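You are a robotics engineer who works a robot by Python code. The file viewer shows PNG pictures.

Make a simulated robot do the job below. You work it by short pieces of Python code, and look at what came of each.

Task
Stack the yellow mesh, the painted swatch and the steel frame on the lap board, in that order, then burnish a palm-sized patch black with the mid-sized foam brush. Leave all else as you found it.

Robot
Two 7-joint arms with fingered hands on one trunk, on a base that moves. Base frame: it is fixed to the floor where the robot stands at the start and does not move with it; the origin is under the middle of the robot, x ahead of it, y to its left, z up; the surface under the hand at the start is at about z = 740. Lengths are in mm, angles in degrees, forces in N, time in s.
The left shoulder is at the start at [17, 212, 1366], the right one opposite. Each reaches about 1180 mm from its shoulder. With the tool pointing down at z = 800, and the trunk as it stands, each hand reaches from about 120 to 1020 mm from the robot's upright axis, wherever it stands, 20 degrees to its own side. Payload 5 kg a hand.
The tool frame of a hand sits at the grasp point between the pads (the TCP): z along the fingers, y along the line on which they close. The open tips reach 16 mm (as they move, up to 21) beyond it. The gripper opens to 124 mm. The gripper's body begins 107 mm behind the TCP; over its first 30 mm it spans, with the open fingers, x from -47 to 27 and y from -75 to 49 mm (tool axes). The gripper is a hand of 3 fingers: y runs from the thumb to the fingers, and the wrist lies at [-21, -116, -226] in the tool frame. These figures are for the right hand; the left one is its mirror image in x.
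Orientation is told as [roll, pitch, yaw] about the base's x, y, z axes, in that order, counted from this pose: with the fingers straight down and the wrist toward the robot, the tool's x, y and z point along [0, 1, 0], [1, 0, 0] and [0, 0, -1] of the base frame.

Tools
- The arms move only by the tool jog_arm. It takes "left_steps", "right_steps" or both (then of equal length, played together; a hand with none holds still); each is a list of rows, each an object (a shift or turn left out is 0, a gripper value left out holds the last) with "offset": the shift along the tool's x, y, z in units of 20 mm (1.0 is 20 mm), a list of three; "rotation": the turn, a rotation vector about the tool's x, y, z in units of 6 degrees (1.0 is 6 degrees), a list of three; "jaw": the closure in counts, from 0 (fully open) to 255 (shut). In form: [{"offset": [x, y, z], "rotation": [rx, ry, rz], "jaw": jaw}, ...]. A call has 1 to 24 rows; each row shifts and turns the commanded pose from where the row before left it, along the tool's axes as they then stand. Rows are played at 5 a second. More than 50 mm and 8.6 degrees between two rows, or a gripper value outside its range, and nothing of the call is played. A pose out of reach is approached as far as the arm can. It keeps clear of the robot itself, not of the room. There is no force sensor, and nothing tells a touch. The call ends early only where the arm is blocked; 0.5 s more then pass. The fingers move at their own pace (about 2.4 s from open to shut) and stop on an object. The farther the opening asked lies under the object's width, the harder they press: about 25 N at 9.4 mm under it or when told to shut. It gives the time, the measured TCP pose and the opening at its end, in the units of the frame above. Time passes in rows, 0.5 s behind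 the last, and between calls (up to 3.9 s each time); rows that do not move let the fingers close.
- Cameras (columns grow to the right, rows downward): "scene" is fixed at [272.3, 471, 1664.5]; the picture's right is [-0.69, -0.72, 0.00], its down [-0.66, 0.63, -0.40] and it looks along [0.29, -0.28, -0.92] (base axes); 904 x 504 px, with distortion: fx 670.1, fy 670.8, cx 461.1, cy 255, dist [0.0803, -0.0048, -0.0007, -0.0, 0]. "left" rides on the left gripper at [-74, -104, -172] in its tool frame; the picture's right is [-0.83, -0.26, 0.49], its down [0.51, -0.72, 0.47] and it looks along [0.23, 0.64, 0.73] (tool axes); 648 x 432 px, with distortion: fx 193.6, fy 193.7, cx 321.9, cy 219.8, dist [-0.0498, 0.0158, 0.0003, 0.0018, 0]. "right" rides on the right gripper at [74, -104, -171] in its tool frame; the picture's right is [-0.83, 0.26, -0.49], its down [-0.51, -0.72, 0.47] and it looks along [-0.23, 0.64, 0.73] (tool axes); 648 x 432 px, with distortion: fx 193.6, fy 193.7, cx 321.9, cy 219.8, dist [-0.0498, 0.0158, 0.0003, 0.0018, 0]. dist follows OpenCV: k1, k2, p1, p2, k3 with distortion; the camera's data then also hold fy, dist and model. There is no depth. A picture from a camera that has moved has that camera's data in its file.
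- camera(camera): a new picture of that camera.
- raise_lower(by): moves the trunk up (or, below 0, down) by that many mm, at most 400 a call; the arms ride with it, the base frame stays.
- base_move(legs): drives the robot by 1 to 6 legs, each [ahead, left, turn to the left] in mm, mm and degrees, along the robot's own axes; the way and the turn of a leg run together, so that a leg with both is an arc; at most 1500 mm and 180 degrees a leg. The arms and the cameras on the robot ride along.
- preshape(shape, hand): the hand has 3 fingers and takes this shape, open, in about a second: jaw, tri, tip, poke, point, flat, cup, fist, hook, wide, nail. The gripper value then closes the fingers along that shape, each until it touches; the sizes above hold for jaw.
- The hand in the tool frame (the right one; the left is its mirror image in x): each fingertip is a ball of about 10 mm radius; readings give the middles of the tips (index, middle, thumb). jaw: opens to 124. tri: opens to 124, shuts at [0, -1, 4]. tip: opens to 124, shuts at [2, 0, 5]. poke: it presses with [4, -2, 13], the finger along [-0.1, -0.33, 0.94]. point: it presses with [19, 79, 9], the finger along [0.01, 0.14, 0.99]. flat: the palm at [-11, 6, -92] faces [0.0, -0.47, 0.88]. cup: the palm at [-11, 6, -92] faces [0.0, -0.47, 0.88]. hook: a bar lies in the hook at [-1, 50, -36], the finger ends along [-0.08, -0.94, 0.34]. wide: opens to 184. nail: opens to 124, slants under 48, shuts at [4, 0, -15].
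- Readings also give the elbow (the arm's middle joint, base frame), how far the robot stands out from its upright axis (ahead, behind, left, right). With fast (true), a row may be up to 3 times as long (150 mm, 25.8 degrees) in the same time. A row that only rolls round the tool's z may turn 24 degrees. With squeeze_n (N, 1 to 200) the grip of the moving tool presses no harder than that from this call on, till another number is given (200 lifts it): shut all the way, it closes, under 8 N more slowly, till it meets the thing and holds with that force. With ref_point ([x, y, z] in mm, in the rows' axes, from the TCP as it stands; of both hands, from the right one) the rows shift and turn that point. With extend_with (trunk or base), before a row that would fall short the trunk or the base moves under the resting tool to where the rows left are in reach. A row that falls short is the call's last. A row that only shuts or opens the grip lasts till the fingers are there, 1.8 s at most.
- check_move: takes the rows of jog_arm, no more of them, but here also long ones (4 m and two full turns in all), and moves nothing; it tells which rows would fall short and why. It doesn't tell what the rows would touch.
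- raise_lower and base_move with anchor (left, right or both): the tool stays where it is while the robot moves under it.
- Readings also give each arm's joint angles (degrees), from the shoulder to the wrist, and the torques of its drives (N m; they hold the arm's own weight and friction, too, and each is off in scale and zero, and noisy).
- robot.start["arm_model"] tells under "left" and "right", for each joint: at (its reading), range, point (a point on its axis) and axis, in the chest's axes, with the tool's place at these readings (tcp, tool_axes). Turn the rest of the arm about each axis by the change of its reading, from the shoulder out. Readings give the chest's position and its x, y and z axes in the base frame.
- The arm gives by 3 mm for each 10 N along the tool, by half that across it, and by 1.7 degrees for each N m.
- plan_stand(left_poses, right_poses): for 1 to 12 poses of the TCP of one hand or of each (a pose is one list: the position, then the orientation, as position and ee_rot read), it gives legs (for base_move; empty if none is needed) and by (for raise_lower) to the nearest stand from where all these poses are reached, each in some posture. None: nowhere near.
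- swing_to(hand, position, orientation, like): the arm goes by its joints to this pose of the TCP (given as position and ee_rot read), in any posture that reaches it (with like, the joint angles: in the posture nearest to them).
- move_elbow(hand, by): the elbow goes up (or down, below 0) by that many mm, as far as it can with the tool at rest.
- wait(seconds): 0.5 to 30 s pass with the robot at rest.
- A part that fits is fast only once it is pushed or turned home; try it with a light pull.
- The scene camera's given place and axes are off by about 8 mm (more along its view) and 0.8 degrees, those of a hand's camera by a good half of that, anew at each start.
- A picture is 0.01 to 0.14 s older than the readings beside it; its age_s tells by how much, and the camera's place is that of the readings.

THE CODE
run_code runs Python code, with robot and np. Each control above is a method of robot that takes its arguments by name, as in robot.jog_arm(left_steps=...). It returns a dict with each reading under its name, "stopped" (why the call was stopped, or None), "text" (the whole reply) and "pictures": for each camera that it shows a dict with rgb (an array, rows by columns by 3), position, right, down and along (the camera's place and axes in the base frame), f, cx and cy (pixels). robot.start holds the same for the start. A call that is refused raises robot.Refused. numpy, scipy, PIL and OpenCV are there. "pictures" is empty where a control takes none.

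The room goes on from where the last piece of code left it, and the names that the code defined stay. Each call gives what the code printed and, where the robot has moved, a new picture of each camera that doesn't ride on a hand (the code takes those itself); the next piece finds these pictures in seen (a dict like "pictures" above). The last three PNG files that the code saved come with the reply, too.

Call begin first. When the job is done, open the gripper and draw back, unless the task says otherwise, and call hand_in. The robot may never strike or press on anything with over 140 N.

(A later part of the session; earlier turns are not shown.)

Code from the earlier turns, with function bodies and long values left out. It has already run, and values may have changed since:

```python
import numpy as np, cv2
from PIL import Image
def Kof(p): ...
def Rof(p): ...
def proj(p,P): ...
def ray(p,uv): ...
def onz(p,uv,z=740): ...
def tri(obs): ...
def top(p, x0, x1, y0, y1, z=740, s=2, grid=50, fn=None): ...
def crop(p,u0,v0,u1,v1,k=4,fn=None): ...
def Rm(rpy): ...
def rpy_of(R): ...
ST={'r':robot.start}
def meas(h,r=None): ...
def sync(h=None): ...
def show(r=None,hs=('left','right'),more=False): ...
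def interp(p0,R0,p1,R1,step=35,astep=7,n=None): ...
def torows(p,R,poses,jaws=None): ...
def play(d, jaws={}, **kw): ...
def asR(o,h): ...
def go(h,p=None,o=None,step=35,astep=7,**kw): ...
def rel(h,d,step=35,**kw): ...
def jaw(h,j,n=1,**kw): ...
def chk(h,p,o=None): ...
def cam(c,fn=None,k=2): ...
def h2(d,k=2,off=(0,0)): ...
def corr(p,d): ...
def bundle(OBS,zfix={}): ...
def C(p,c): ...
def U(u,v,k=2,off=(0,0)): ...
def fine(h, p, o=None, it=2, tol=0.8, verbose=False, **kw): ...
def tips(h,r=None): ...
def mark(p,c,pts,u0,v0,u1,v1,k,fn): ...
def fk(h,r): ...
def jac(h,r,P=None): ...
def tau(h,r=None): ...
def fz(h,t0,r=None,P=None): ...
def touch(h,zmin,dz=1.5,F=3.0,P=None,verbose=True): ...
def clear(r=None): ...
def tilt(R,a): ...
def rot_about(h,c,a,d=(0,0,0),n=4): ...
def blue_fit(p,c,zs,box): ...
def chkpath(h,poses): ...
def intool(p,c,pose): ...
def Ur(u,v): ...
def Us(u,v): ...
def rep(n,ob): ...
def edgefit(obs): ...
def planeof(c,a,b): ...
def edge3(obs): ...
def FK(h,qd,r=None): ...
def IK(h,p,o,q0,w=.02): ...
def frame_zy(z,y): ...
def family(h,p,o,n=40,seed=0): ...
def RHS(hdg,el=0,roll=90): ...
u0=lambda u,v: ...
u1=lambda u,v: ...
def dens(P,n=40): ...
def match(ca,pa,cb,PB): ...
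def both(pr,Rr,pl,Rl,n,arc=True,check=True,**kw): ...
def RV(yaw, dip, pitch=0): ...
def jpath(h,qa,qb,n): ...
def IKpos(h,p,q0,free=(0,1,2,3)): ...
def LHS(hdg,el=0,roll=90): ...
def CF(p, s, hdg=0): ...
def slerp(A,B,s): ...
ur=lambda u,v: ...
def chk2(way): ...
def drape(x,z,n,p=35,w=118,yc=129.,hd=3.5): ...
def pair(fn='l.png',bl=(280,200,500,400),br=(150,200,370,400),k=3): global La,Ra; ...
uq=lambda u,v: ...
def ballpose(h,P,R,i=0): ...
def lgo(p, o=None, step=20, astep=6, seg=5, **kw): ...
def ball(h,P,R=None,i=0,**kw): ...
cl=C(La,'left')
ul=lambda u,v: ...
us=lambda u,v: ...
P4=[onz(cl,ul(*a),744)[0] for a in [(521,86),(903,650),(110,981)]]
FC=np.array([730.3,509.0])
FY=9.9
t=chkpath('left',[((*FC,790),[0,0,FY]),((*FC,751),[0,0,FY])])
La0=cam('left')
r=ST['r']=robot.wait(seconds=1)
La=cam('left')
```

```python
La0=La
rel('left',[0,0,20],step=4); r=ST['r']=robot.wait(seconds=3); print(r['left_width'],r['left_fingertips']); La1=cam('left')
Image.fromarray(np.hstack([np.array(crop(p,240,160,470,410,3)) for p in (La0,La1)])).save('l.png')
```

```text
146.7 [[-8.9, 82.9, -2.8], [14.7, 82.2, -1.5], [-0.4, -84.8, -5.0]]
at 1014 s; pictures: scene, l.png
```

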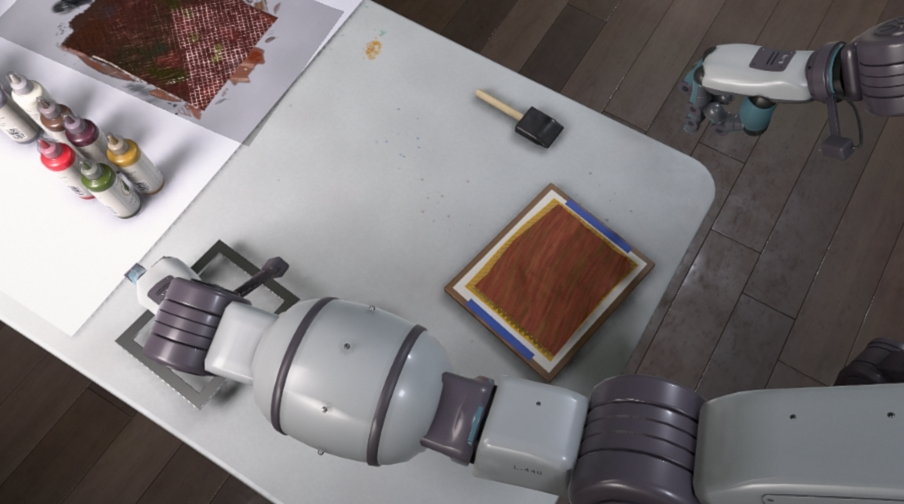

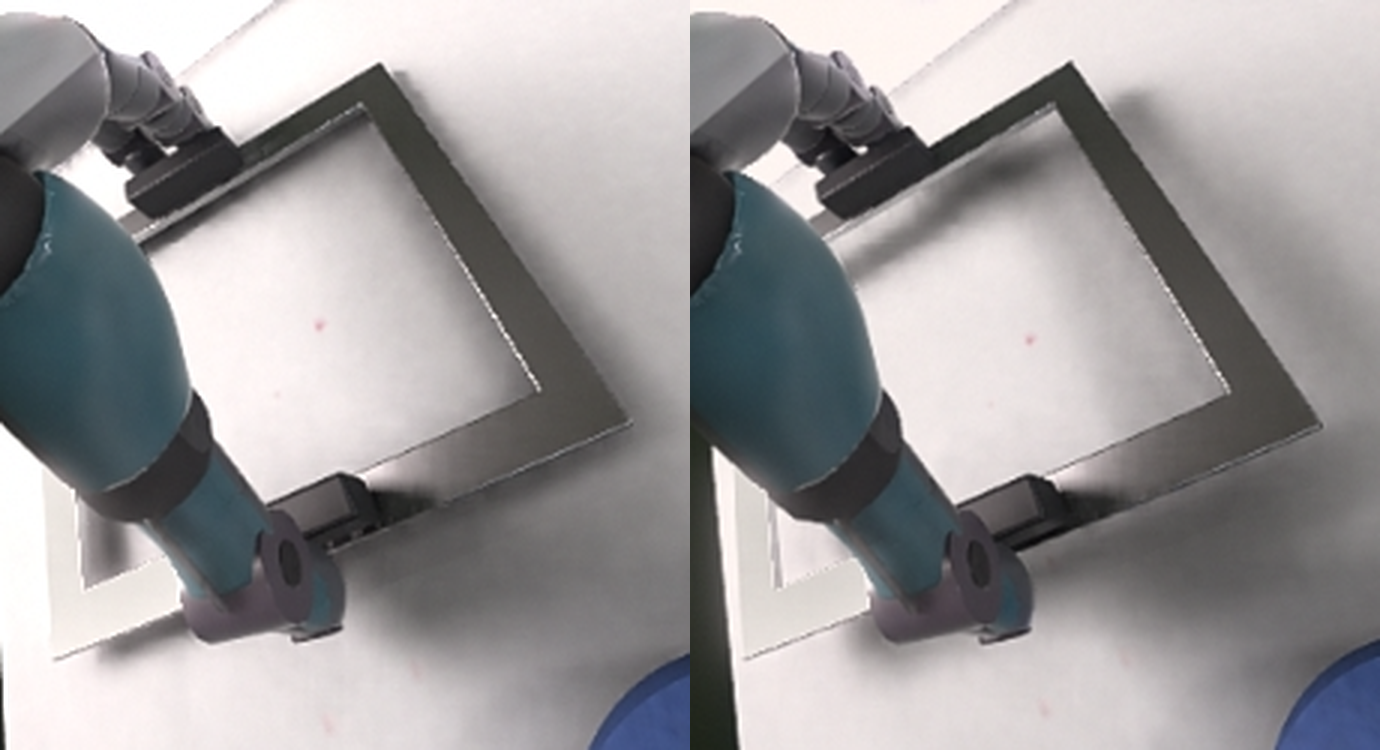

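```python
rel('left',[0,0,28],step=6)
r=lgo((720,290,808),[0,0,7],step=14,seg=8); print(r['left_width']); clear()
r=lgo((453,118,805),[0,0,3],step=14,seg=8); print(r['left_width']); clear()
fine('left',(453,118,795),[0,0,3],step=5); show(more=True)
La=cam('left','l.png'); Sa=cam('scene'); Ra=cam('right','r.png'); crop(Sa,420,160,680,400,4,'s.png');
```

```text
146.0
left elbow [170.3 210.6 958.6]  right elbow [ 225.7 -621.7 1053. ] 
145.2
left elbow [-84.7 167.5 893.3]  right elbow [ 225.7 -621.7 1053. ] 
left [453.6, 118.0, 795.3] [0.0, 0.0, 3.3] w 145.2 wide err [0.6 0.  0.3]
   q [2.7, 12.8, 2.3, 121.3, 8.7, -74.8, 8.1] tau [11.0, 8.35, 2.3, 16.44, -0.08, 1.71, 0.11] elb [-90.3, 165.0, 890.0] tips [[-9.1, 81.7, -2.4], [14.3, 81.0, -0.5], [-1.8, -86.0, -5.1]]
right [449.4, -137.1, 878.4] [0.2, -9.8, 10.0] w 0.0 poke err [-0.6  2.9 -1.6]
   q [53.4, 35.9, -78.7, 126.3, 2.6, -82.7, 73.8] tau [33.73, 2.46, 11.59, 9.79, -2.04, 0.19, -0.41] elb [225.7, -621.7, 1053.0] tips [[4.8, 1.9, 4.3], [-13.0, -5.4, -55.9], [9.1, -4.6, -50.1]]
at 1027 s; pictures: scene, l.png, r.png, s.png
```

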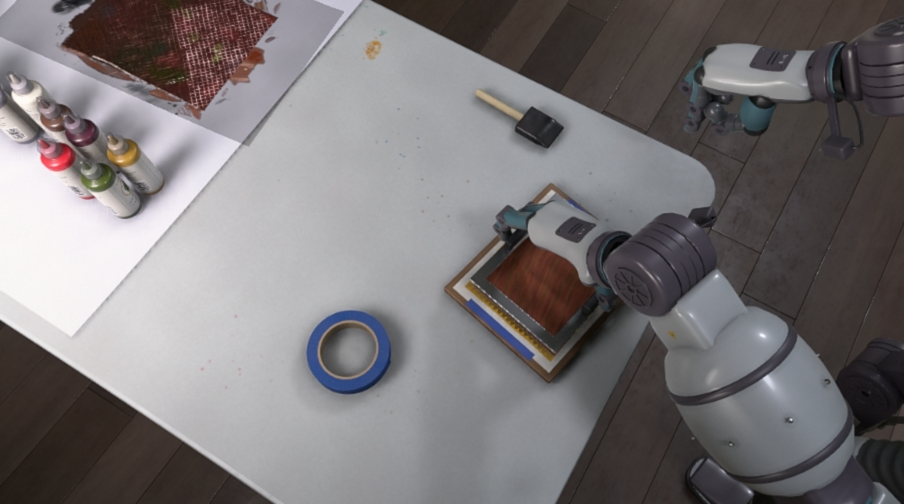

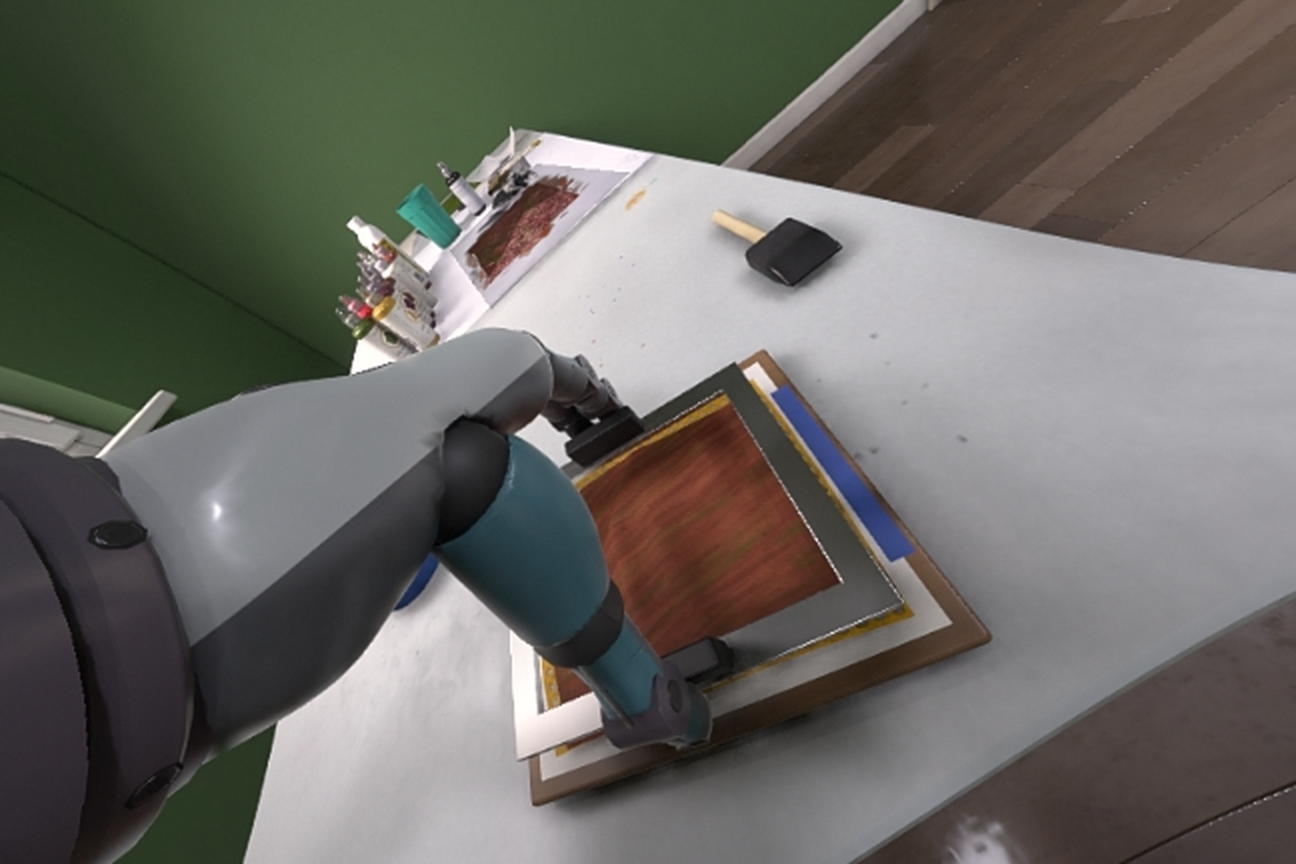

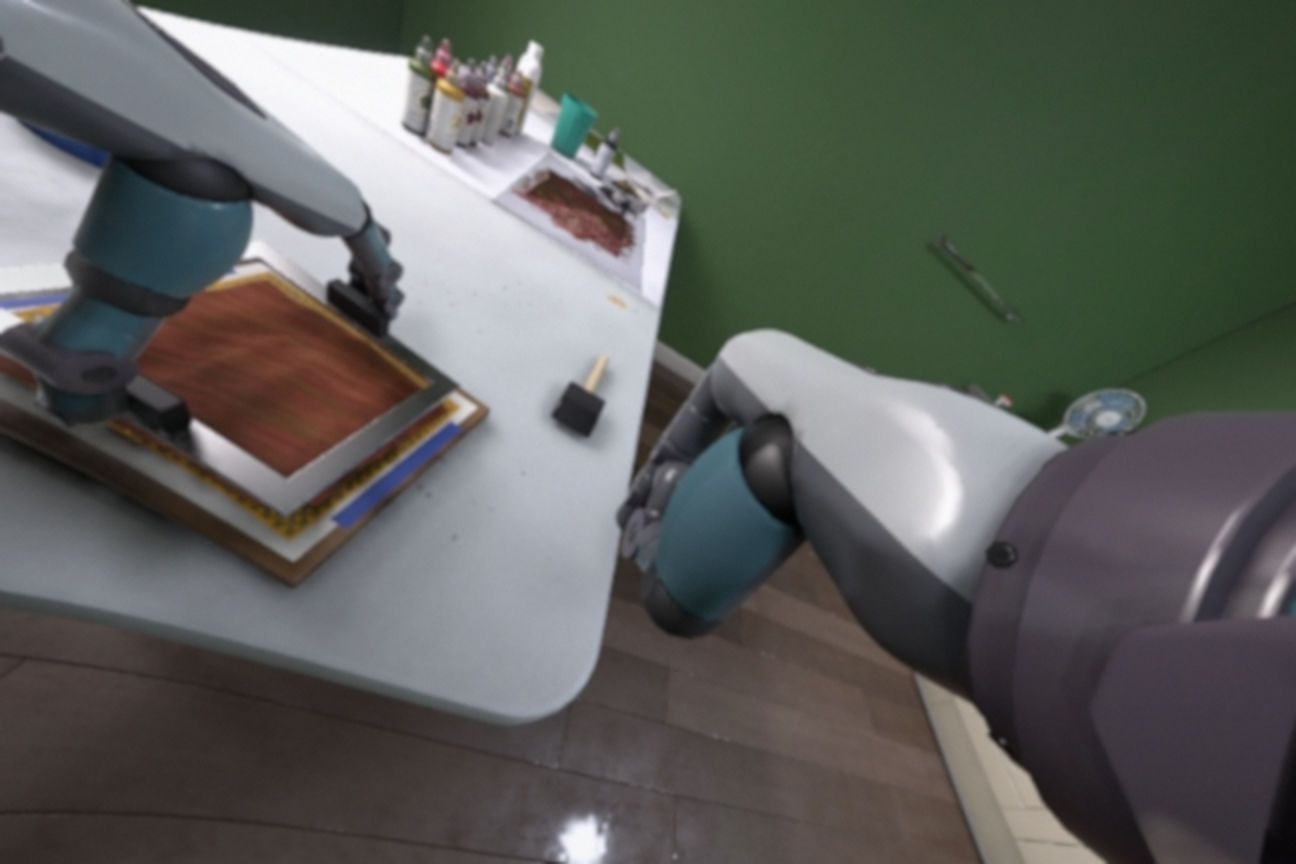

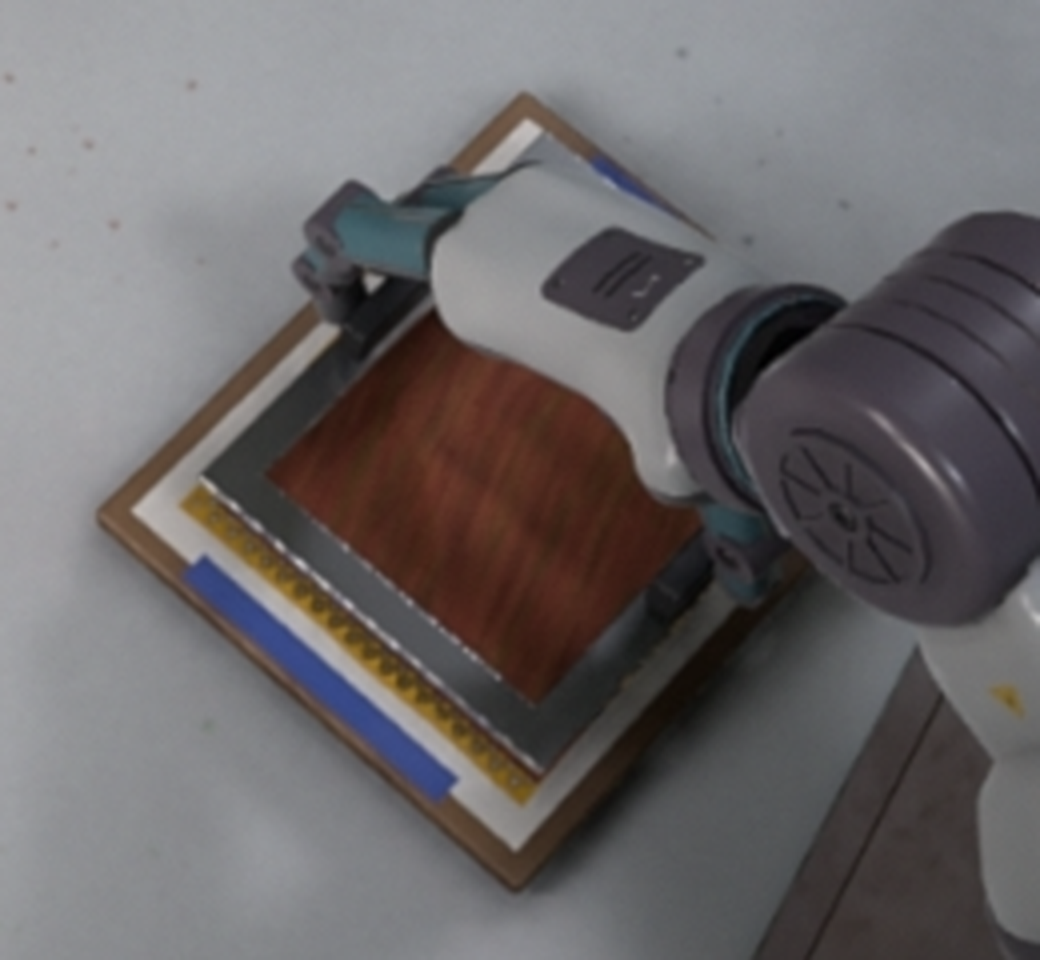

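```python
cs,cl,cr=C(Sa,'scene'),C(La,'left'),C(Ra,'right'); us=lambda u,v:U(u,v,4,(420,160))
FRf=tri([(cl,U(735,361)),(cs,us(546,130)),(cr,U(457,385))]); NRf=tri([(cl,U(906,605)),(cr,U(290,514))]); NLf=tri([(cl,U(517,759)),(cs,us(540,770))]); FLf=tri([(cs,us(202,477)),(cr,U(258,241))])
for a in (FLf,FRf,NRf,NLf): print(a)
print(onz(cl,U(735,361),786),onz(cl,U(906,605),786),onz(cl,U(517,759),786),onz(cs,us(202,477),786))
```

```text
(array([521.86, 219.23, 789.25]), [array([0.4, 1.1]), array([ 1.3, -0.2])])
(array([533.62,  31.04, 785.75]), [array([-0.5,  1.4]), array([0.6, 0.8]), array([ 1.8, -0.6])])
(array([381.41,  20.15, 783.96]), [array([-0.2, -0.9]), array([-0.7,  0.3])])
(array([371.48, 210.55, 789.92]), [array([-0. , -0.2]), array([0.1, 0.1])])
[[535.02  29.63 786.  ]] [[380.55  20.54 786.  ]] [[371.58 214.41 786.  ]] [[524.4  217.57 786.  ]]
at 1027 s; pictures: none, as the robot has not moved
```

```python
fine('left',(453.7,116,780),[-1.0,0,2.7],step=4)
touch('left',764,dz=1.2,F=6); show(hs=('left',),more=True)
La=cam('left','l.png')
```

```text
z 776.4 [454.7, 115.9, 777.2] F 0.2
 z 775.2 [454.2, 115.6, 775.4] F 0.9
 z 774.0 [455.3, 114.8, 775.1] F 0.2
 z 772.8 [455.2, 114.8, 775.2] F 0.1
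 z 771.6 [454.2, 114.9, 772.0] F 0.5
 z 770.4 [454.3, 114.9, 771.5] F -0.0
 z 769.2 [454.0, 113.1, 770.7] F 3.7
 z 768.0 [454.0, 113.1, 770.5] F 3.6
 z 766.8 [454.3, 113.3, 770.2] F 7.8
left [454.3, 113.3, 770.2] [-1.1, -0.1, 2.6] w 146.0 wide err [ 0.6 -2.7  3.4]
   q [2.1, 12.5, 2.0, 118.4, 9.7, -71.0, 7.6] tau [6.65, 8.02, 1.27, 12.13, 0.07, 0.86, 0.0] elb [-89.1, 160.1, 893.2] tips [[-9.3, 81.7, -2.4], [15.0, 80.9, -1.4], [-0.8, -84.7, -4.9]]
at 1036 s; pictures: scene, l.png
```

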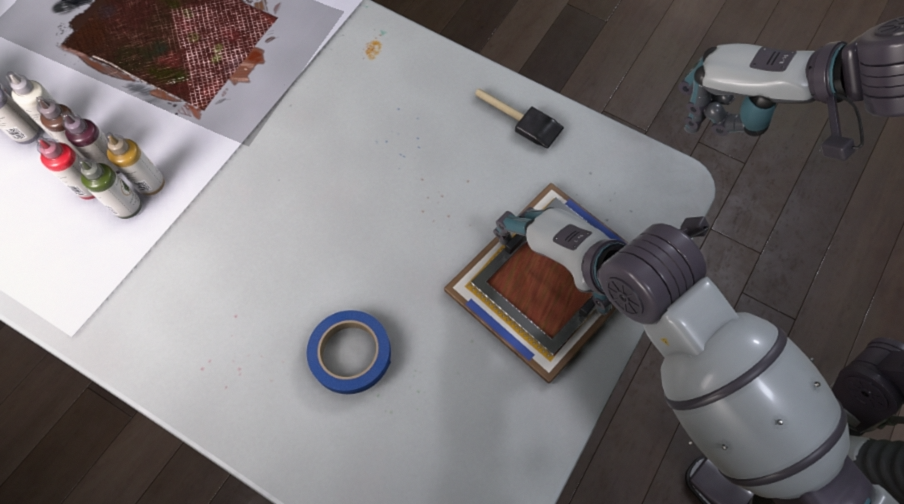

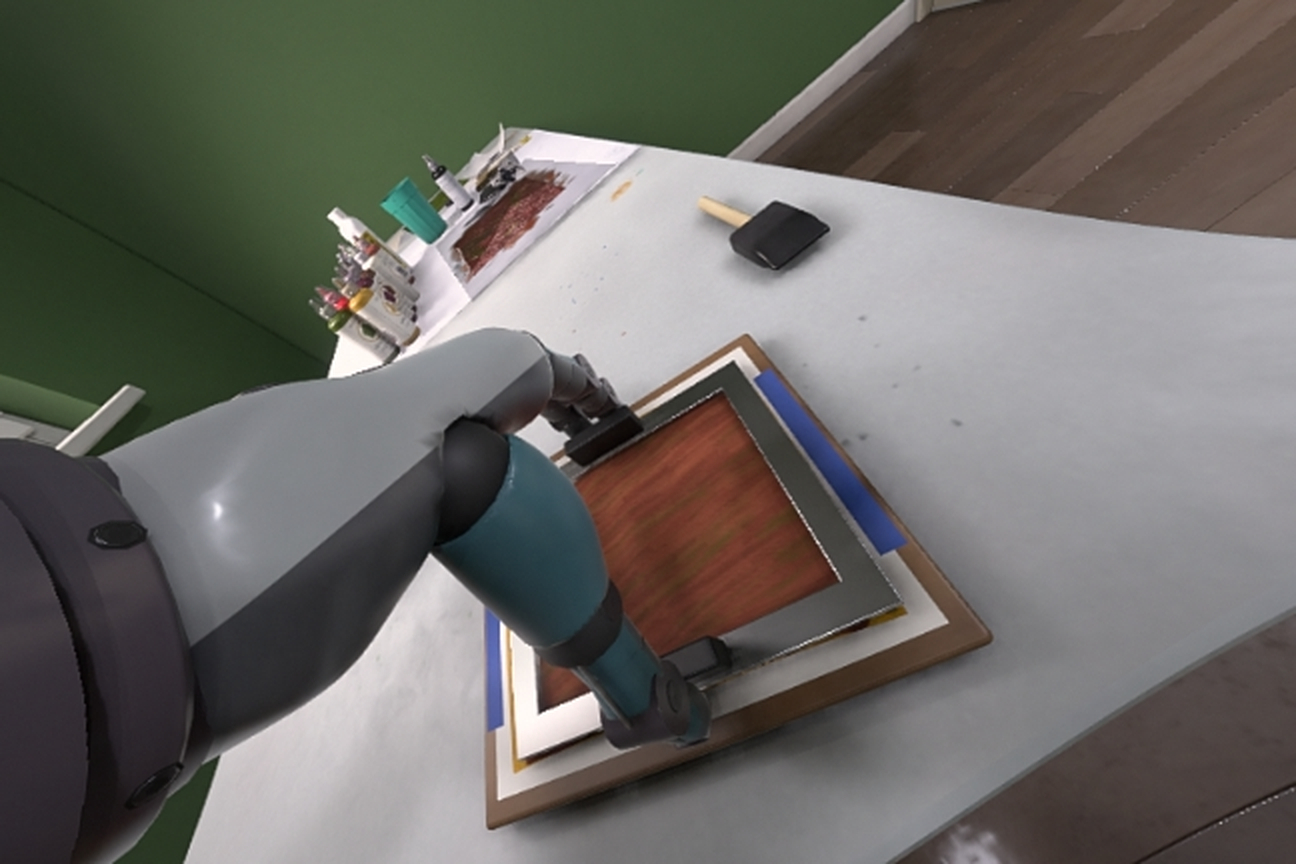

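```python
rel('left',[0,0,2],step=2)
jaw('left',15,3); rel('left',[0,0,45],step=8)
lgo((470,160,870),[0,-10,-10]); La0=cam('left','l.png')
lgo((560,400,950),[0,0,0]); clear()
Sa=cam('scene'); Ra=cam('right'); crop(Ra,0,110,270,310,4,'r.png'); top(C(Sa,'scene'),330,590,-30,270,z=759,s=3,grid=20,fn='s.png');
```

```text
left elbow [  43.5  359.  1000.8]  right elbow [ 225.7 -621.7 1053. ]
at 1045 s; pictures: scene, l.png, r.png, s.png
```

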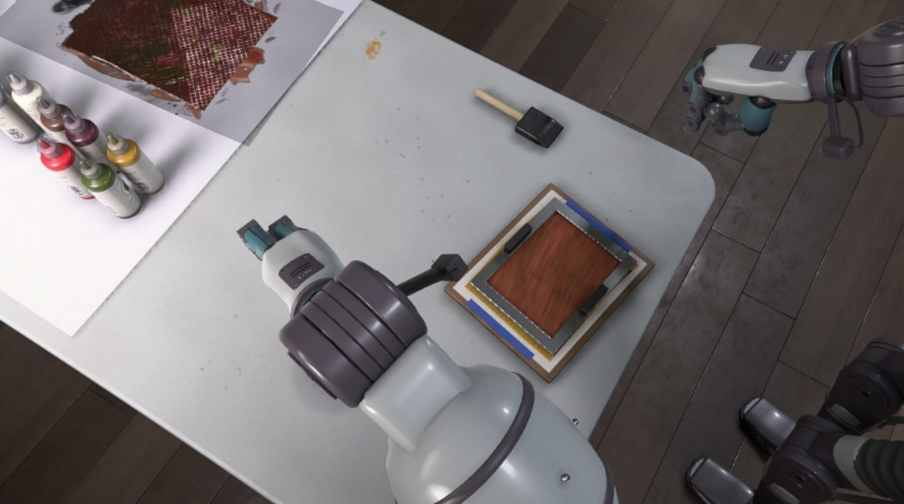

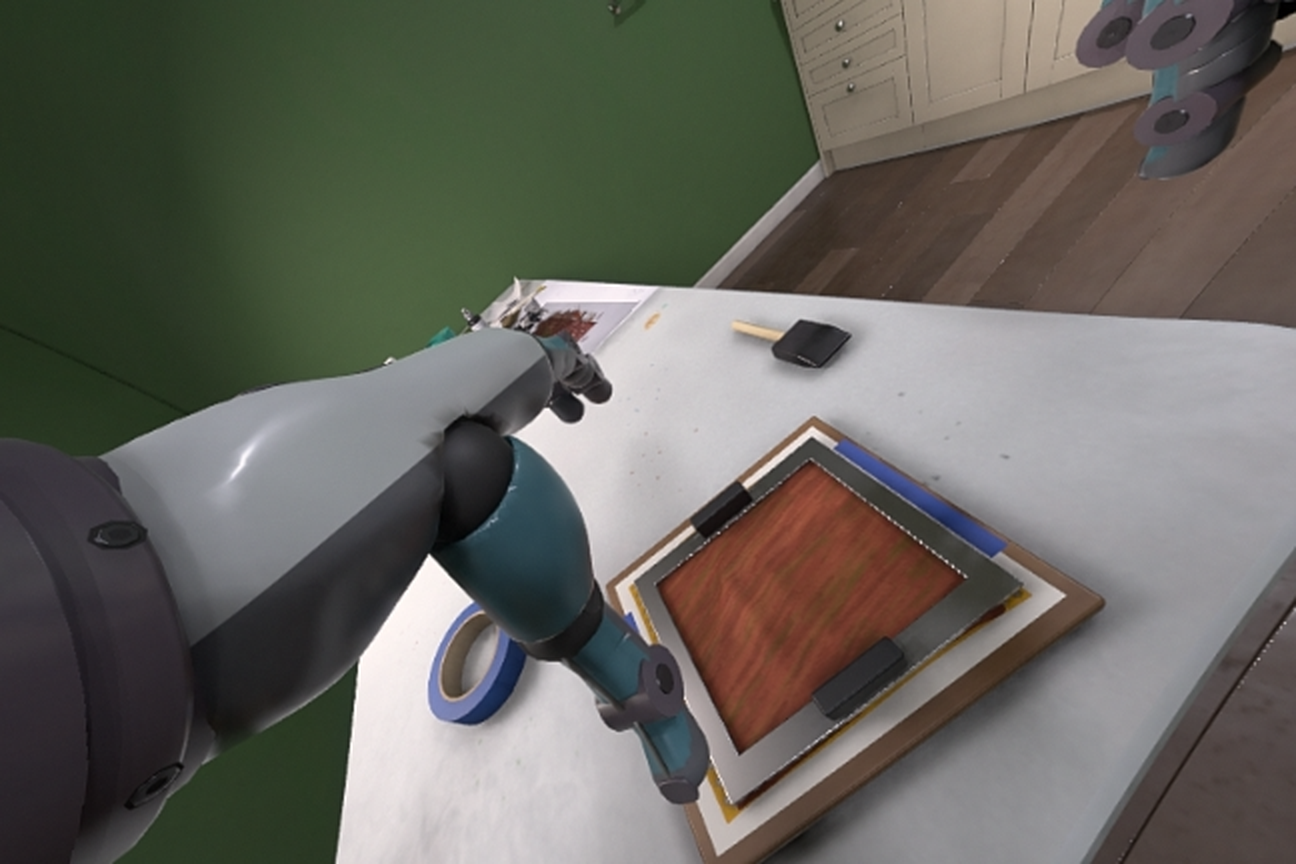

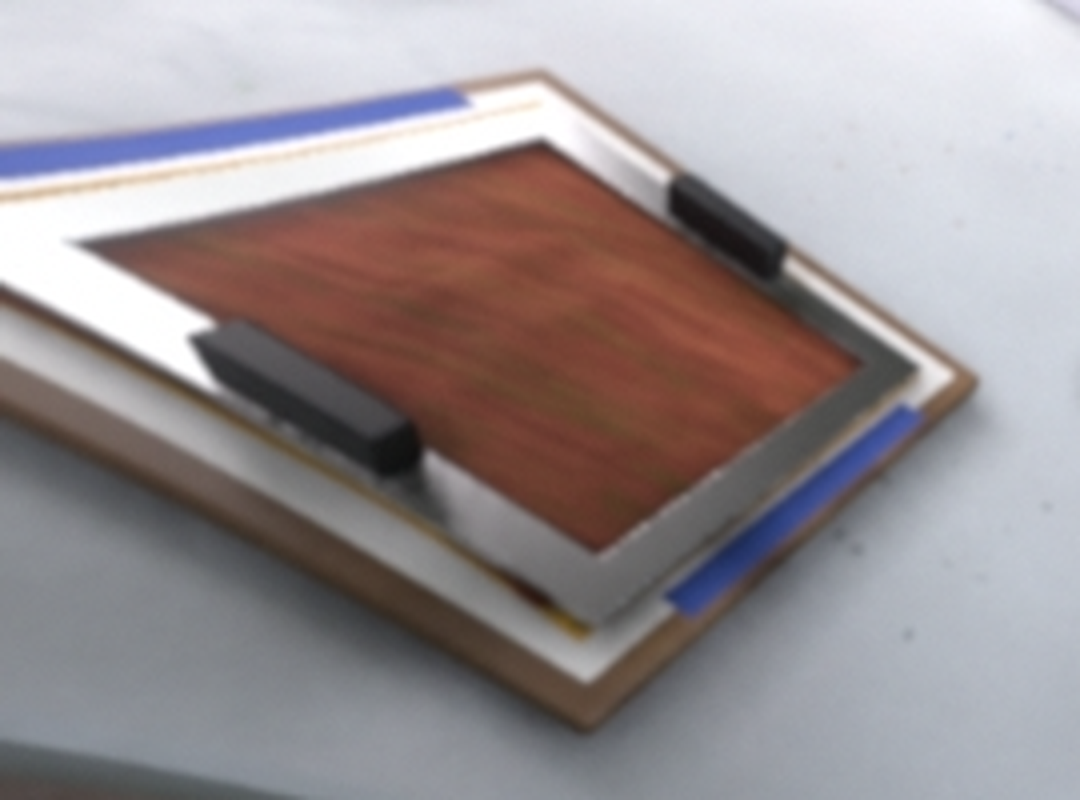

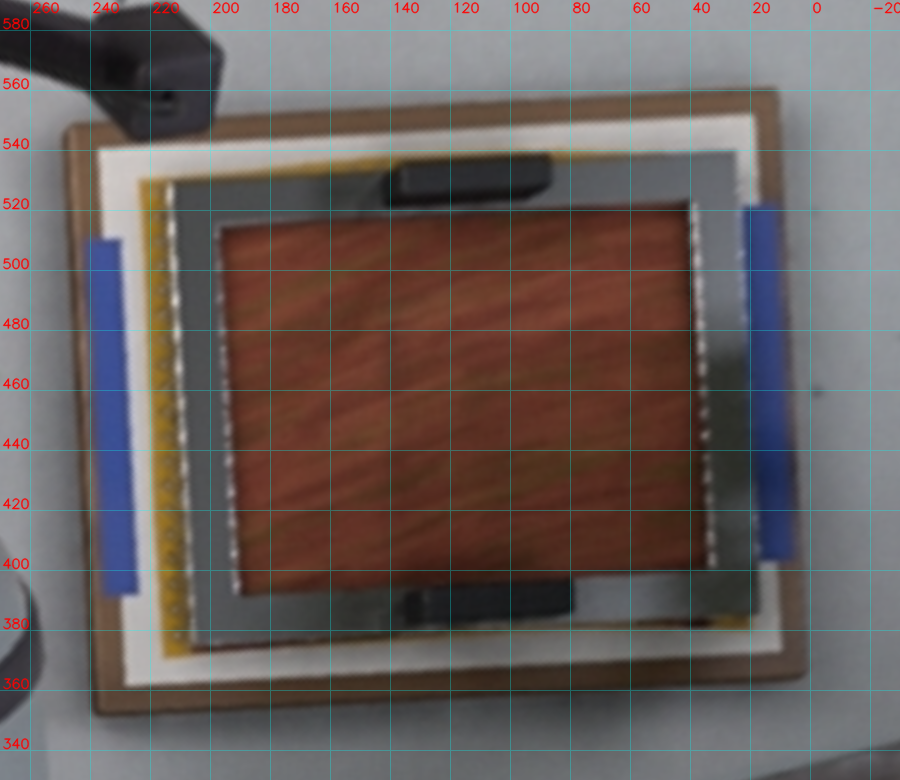

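```python
WIN=np.array([(514,197),(523,40),(401,33),(392,190)],float); WC=WIN.mean(0); print(WC)
crop(Sa,460,75,580,160,8,'s.png')
for dip in (27,40):
  for p in [(434,0,800),(480,95,800),(434,95,800)]:
    q,e,pt=IK('right',p,RV(3,dip,0),[55,5,-80,90,0,-80,60]); print(dip,p,np.round(q),round(e,1),np.round(pt[3]),np.round(pt[5]))
print(chkpath('right',[((457,0,860),RV(3,30,0)),((434,0,800),RV(3,30,0)),((434,95,800),RV(3,30,0)),((480,95,800),RV(3,30,0))])[:300])
ST['r']=robot.preshape(shape='jaw',hand='right'); ST['r']=robot.preshape(shape='jaw',hand='left'); ST['r']=robot.wait(seconds=1); show(more=True)
```

```text
[457.5 115. ]
27 (434, 0, 800) [  51.    3.  -83.   96.   -4. -111.   63.] 0.0 [ 261. -362.  990.] [ 314.   77. 1011.]
27 (480, 95, 800) [  55.   -9.  -82.   78.   -2. -106.   62.] 0.0 [ 273. -262. 1017.] [ 360.  172. 1011.]
27 (434, 95, 800) [  52.   -8.  -84.   83.   -4. -110.   64.] 0.0 [ 258. -267. 1001.] [ 314.  172. 1011.]
40 (434, 0, 800) [  42.   -4.  -75.   88.  -24. -115.   44.] 0.0 [ 200. -305.  951.] [312. 122. 986.]
40 (480, 95, 800) [  57.  -14.  -86.   68.   -4. -111.   57.] 0.0 [ 273. -215. 1035.] [358. 217. 986.]
40 (434, 95, 800) [  50.  -14.  -84.   73.  -12. -115.   54.] 0.0 [ 239. -219. 1002.] [312. 217. 986.]
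every row is in reach
right fingertips at the last pose, as now bent (base frame): [[480.0, 98.0, 793.0], [474.0, 112.0, 854.0], [473.0, 128.0, 838.0]]
left [560.7, 399.3, 949.3] [0.0, -0.2, -0.3] w 117.7 jaw err [ 0.7 -0.7 -0.7]
   q [20.5, 38.5, 15.9, 101.6, 41.9, -80.2, -5.1] tau [19.35, 26.21, 8.3, 11.28, 0.15, 1.19, 0.11] elb [43.5, 360.7, 998.0] tips [[-8.6, 69.7, 4.2], [15.8, 71.5, 5.0], [0.2, -71.8, 2.0]]
right [448.5, -137.7, 879.0] [0.2, -9.8, 10.0] w 118.0 jaw err [-1.5  2.3 -1. ]
   q [53.3, 36.0, -78.8, 126.2, 2.6, -82.6, 73.9] tau [33.36, 1.67, 11.01, 9.95, -1.91, 0.15, -0.35] elb [226.2, -620.0, 1057.0] tips [[8.5, 69.5, 4.6], [-15.9, 71.8, 5.1], [-0.4, -72.0, 1.5]]
at 1048 s; pictures: scene, s.png
```

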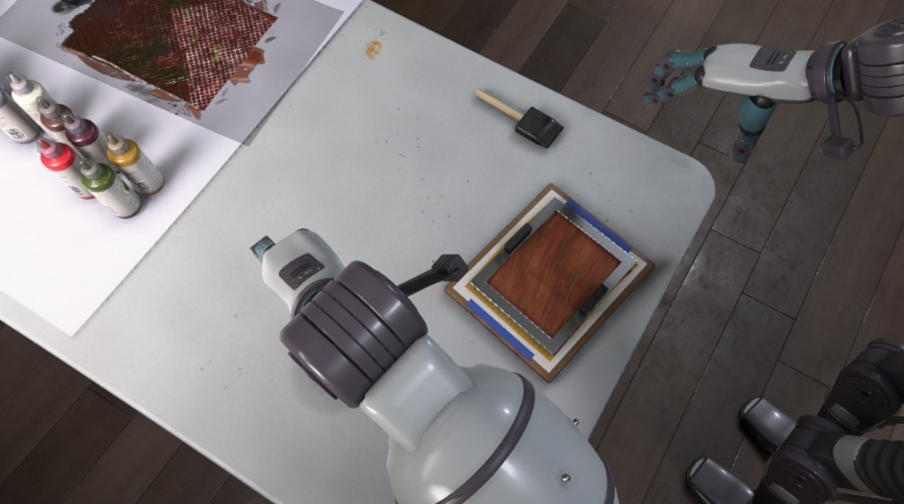

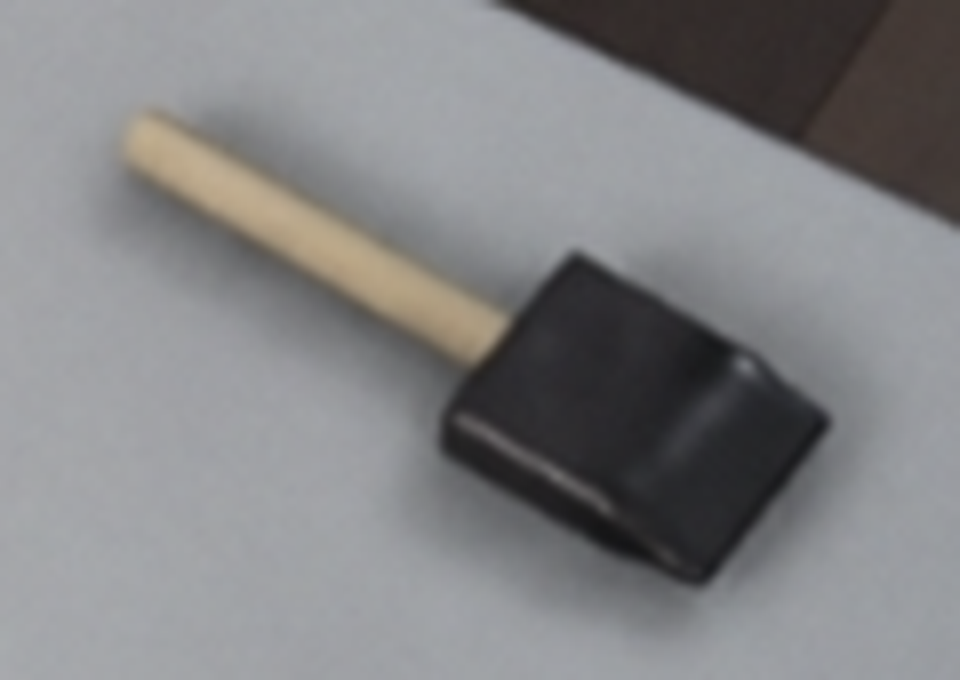

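```python
cs=C(Sa,'scene'); us=lambda u,v:U(u,v,8,(460,75))
E=onz(cs,us(136,131),750)[0]; Rt=onz(cs,us(470,329),750)[0]; T1=onz(cs,us(830,424),750)[0]; T2=onz(cs,us(706,586),750)[0]
B1=onz(cs,us(577,254),759)[0]; B2=onz(cs,us(447,412),759)[0]
print(E,Rt,(T1+T2)/2,(B1+B2)/2,np.linalg.norm(T1-T2)); ax=E-(T1+T2)/2; print(np.degrees(np.arctan2(ax[1],ax[0])),np.linalg.norm(ax))
t=chkpath('right',[((600,-60,880),[0,-5,60]),((696,-41,830),[0,0,101]),((696,-41,755),[0,0,101])]); print(t[:200])
if t.startswith('every'):
    go('right',(600,-60,880),[0,-5,60],step=25); go('right',(696,-41,820),[0,0,101],step=20); jaw('right',205,2)
    lgo((700,200,880),[0,-30,-60]); clear(); show(more=True)
    La=cam('left','l.png'); Ra=cam('right','r.png')
```

```text
[764.63 -31.02 750.  ] [683.38 -45.73 750.  ] [613.24 -58.49 750.  ] [672.96 -46.11 759.  ] 46.07052767059145
10.28389306269097 153.8698883844009
every row is in reach
right fingertips at the last pose, as now bent (base frame): [[674.0, 25.0, 749.0], [697.0, 33.0, 749.0], [709.0, -112.0, 752.0]]
left elbow [189.5 271.9 999.2]  right elbow [ 393.2 -397.  1165.3] 
left [702.0, 198.7, 879.5] [-0.1, -30.1, -60.3] w 117.7 jaw err [ 2.  -1.3 -0.5]
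   q [40.7, 26.4, 4.5, 64.7, 85.9, -79.0, -77.6] tau [31.82, 18.28, 4.72, 13.54, 1.62, 0.28, 0.17] elb [189.5, 271.9, 999.2] tips [[-8.6, 69.7, 4.2], [15.8, 71.5, 5.0], [0.2, -71.8, 2.0]]
right [697.4, -42.7, 819.5] [0.3, -0.2, 101.1] w 25.2 jaw err [ 1.4 -1.7 -0.5]
   q [78.3, 7.6, -84.0, 46.1, 107.9, -61.7, -75.5] tau [57.09, -6.0, 11.47, 5.76, 1.57, 0.0, -0.28] elb [393.2, -397.0, 1165.3] tips [[8.2, 22.4, 4.9], [-17.1, 22.4, 5.5], [-0.3, -22.6, 2.5]]
at 1063 s; pictures: scene, l.png, r.png
```

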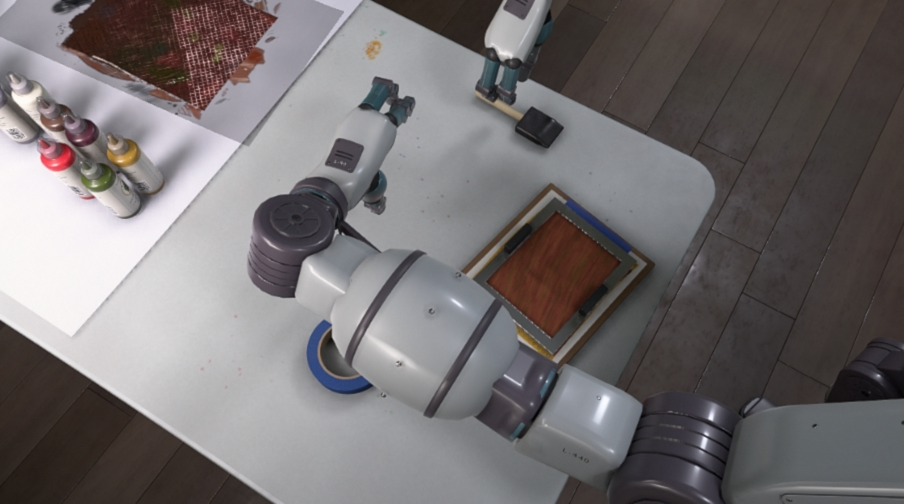

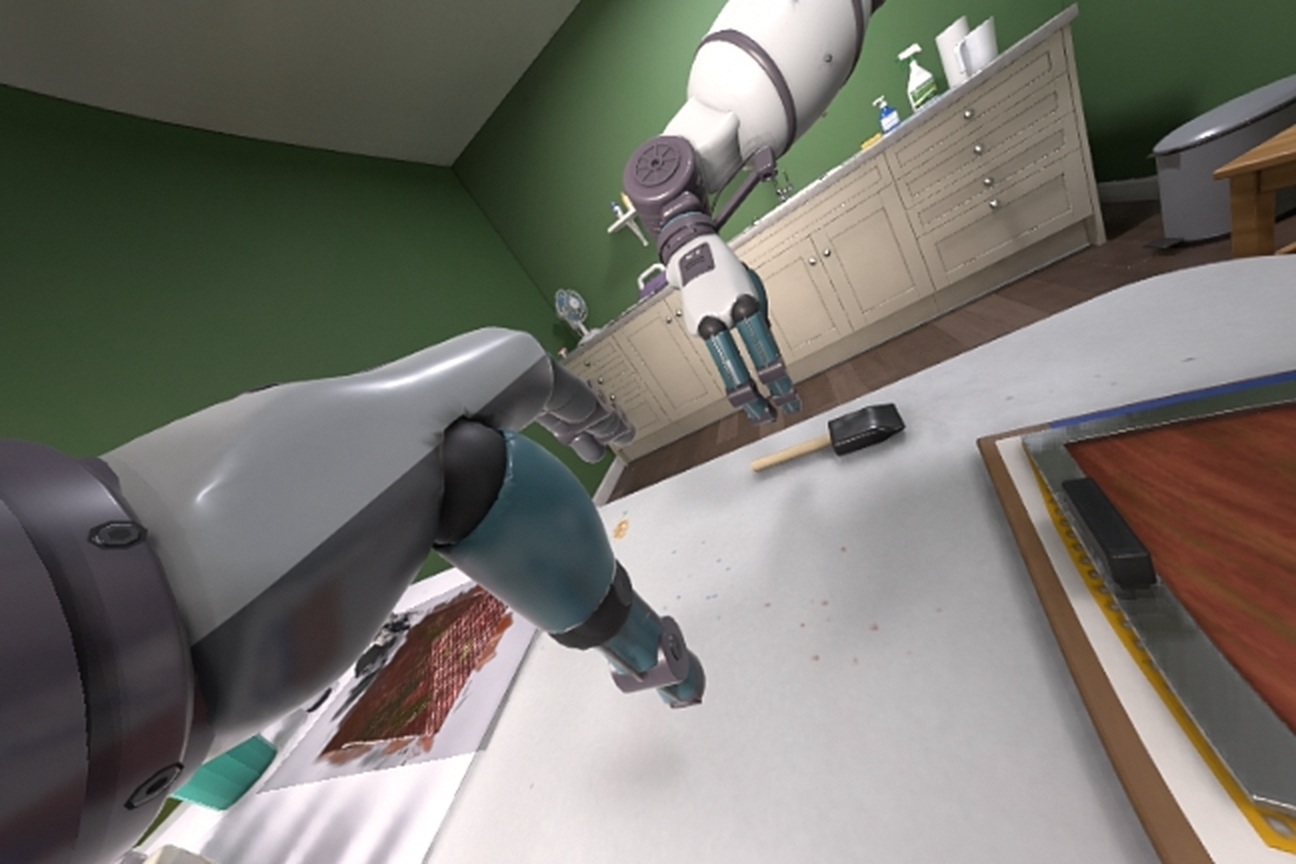

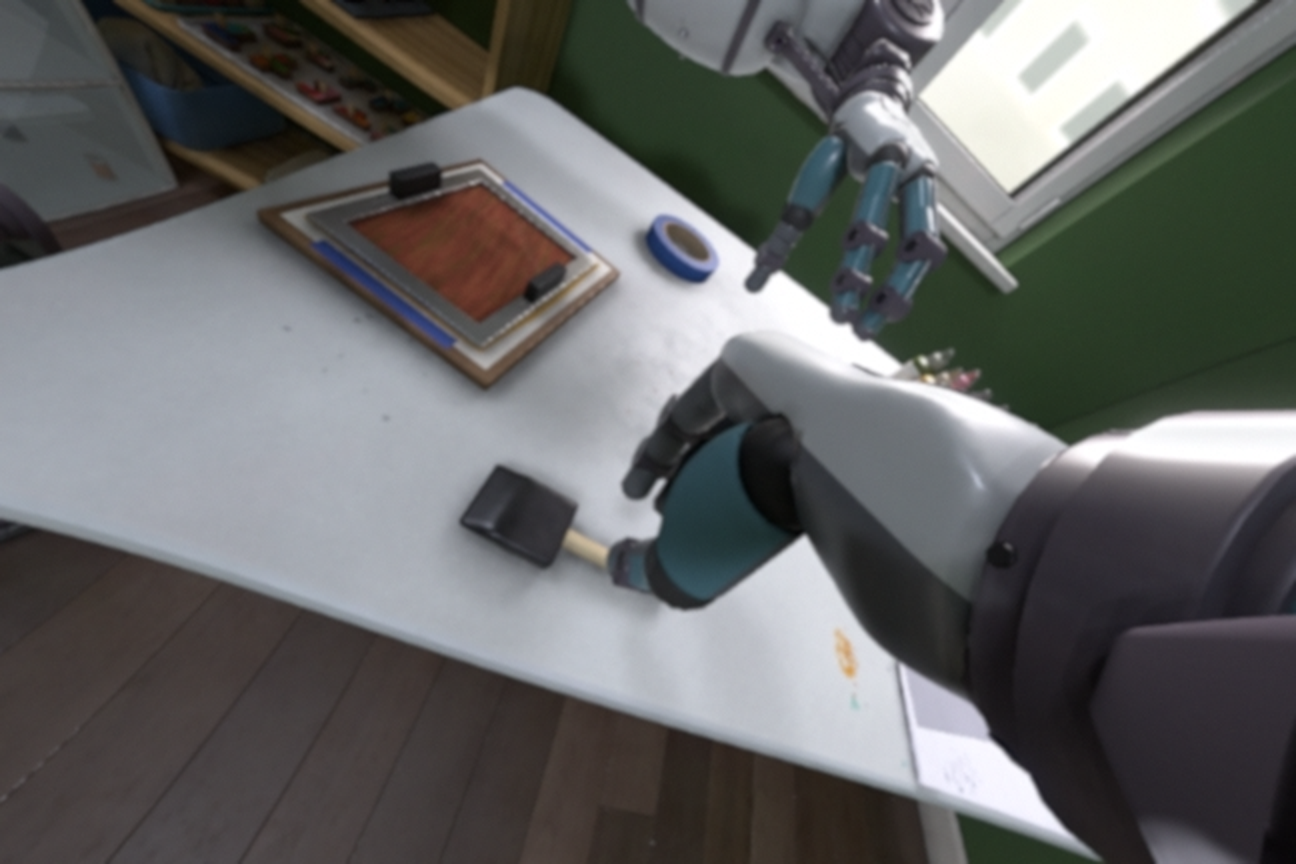

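```python
cr=C(Ra,'right'); cl=C(La,'left')
print(onz(cr,U(567,540),750),onz(cr,U(605,558),750),tri([(cs,us(136,131)),(cl,U(752,466))]))
fine('right',(697.5,-43,775),[0,0,100.5],step=15); fine('right',(697.5,-43,760),[0,0,100.5],step=5)
rel('right',[0,0,-3],step=3); rel('right',[0,0,-2.5],step=3); show(hs=('right',),more=True)
Ra0=cam('right'); La0=cam('left')
r=jaw('right',255,4,squeeze_n=7); print(r['right_width'],r['right_fingertips'])
for k in range(4):
    r=rel('right',[0,0,3.5],step=2); print(r['right_position'],r['right_width'])
Ra=cam('right'); La=cam('left')
a=np.hstack([np.array(crop(p,350,160,480,260,5)) for p in (La0,La)]); b=np.hstack([np.array(crop(p,220,200,350,300,5)) for p in (Ra0,Ra)])
Image.fromarray(np.vstack([a,b])).save('l.png')
```

```text
[[677.83 -47.27 750.  ]] [[707.09 -40.56 750.  ]] (array([760.92, -27.54, 756.46]), [array([0.2, 0.1]), array([-0.1,  0. ])])
right [697.6, -41.2, 756.1] [-0.2, -0.2, 100.6] w 25.2 jaw err [0.1 1.8 1.6]
   q [74.7, 3.2, -83.6, 36.2, 108.8, -60.0, -82.9] tau [56.64, -8.17, 8.91, 5.46, 1.62, -0.31, -0.25] elb [379.7, -362.3, 1139.4] tips [[8.2, 22.4, 4.9], [-17.1, 22.4, 5.5], [-0.3, -22.6, 2.5]]
7.2 [[8.2, 11.7, 4.6], [-15.6, 12.0, 5.3], [0.3, -15.4, 3.9]]
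[697.3, -42.5, 761.3] 5.8
[698.4, -41.9, 764.2] 6.1
[697.6, -42.8, 768.0] 6.1
[696.7, -42.1, 770.9] 6.1
at 1076 s; pictures: scene, l.png
```

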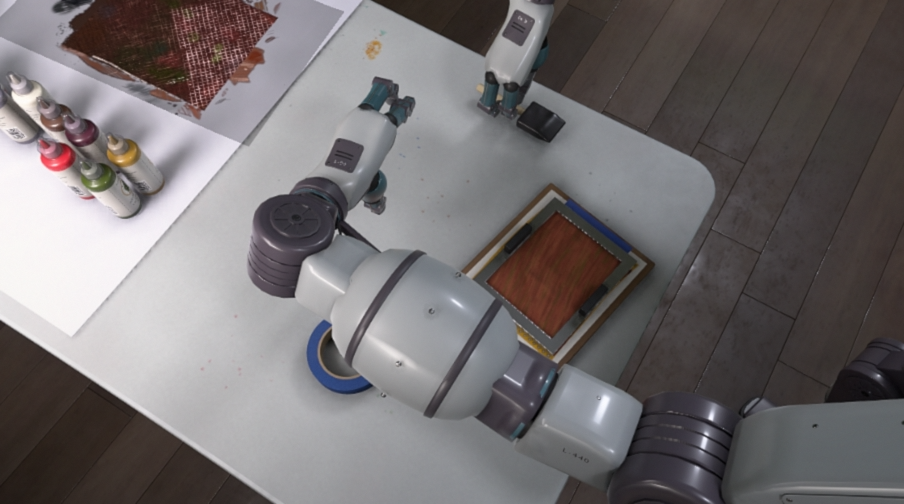

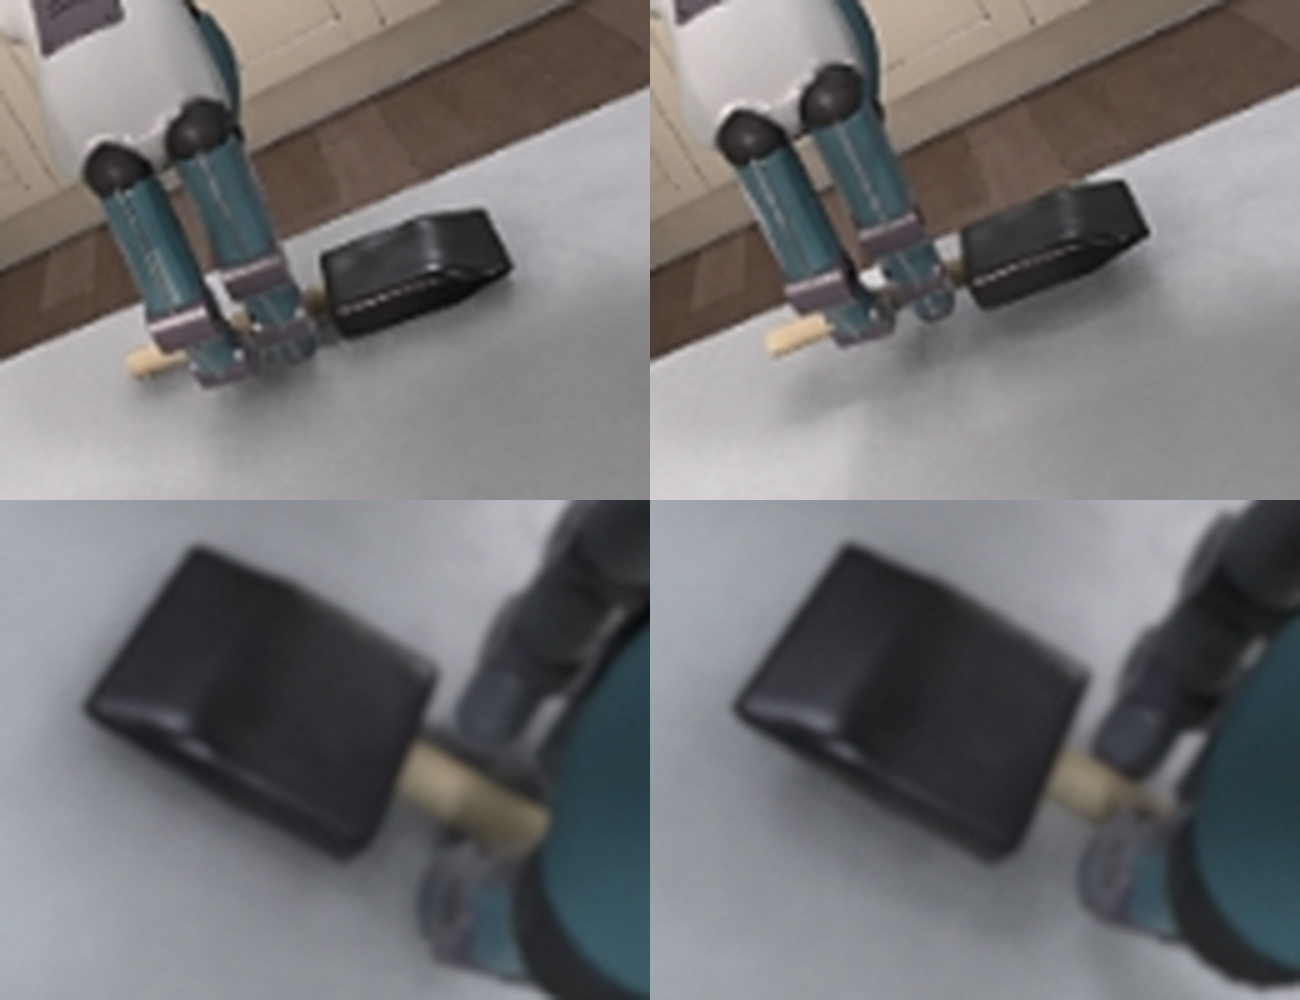

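```python
rel('right',[0,0,-6],step=3)
ims=[np.array(crop(cam('right'),220,200,350,300,5))]
for sq in (11,16,22):
    r=jaw('right',255,5,squeeze_n=sq); print(sq,r['right_width'],r['right_fingertips']); ims.append(np.array(crop(cam('right'),220,200,350,300,5)))
    if r['right_width']<3: break
while len(ims)<4: ims.append(ims[0]*0)
Image.fromarray(np.vstack([np.hstack(ims[:2]),np.hstack(ims[2:])])).save('l.png')
```

```text
11 7.8 [[9.2, 12.7, 5.0], [-15.5, 12.5, 5.5], [0.9, -16.5, 3.1]]
16 6.5 [[7.5, 11.8, 6.2], [-14.9, 11.1, 3.9], [0.2, -14.6, 3.5]]
22 5.5 [[9.2, 10.7, 4.7], [-14.9, 11.0, 5.2], [0.2, -14.6, 3.5]]
at 1083 s; pictures: scene, l.png
```

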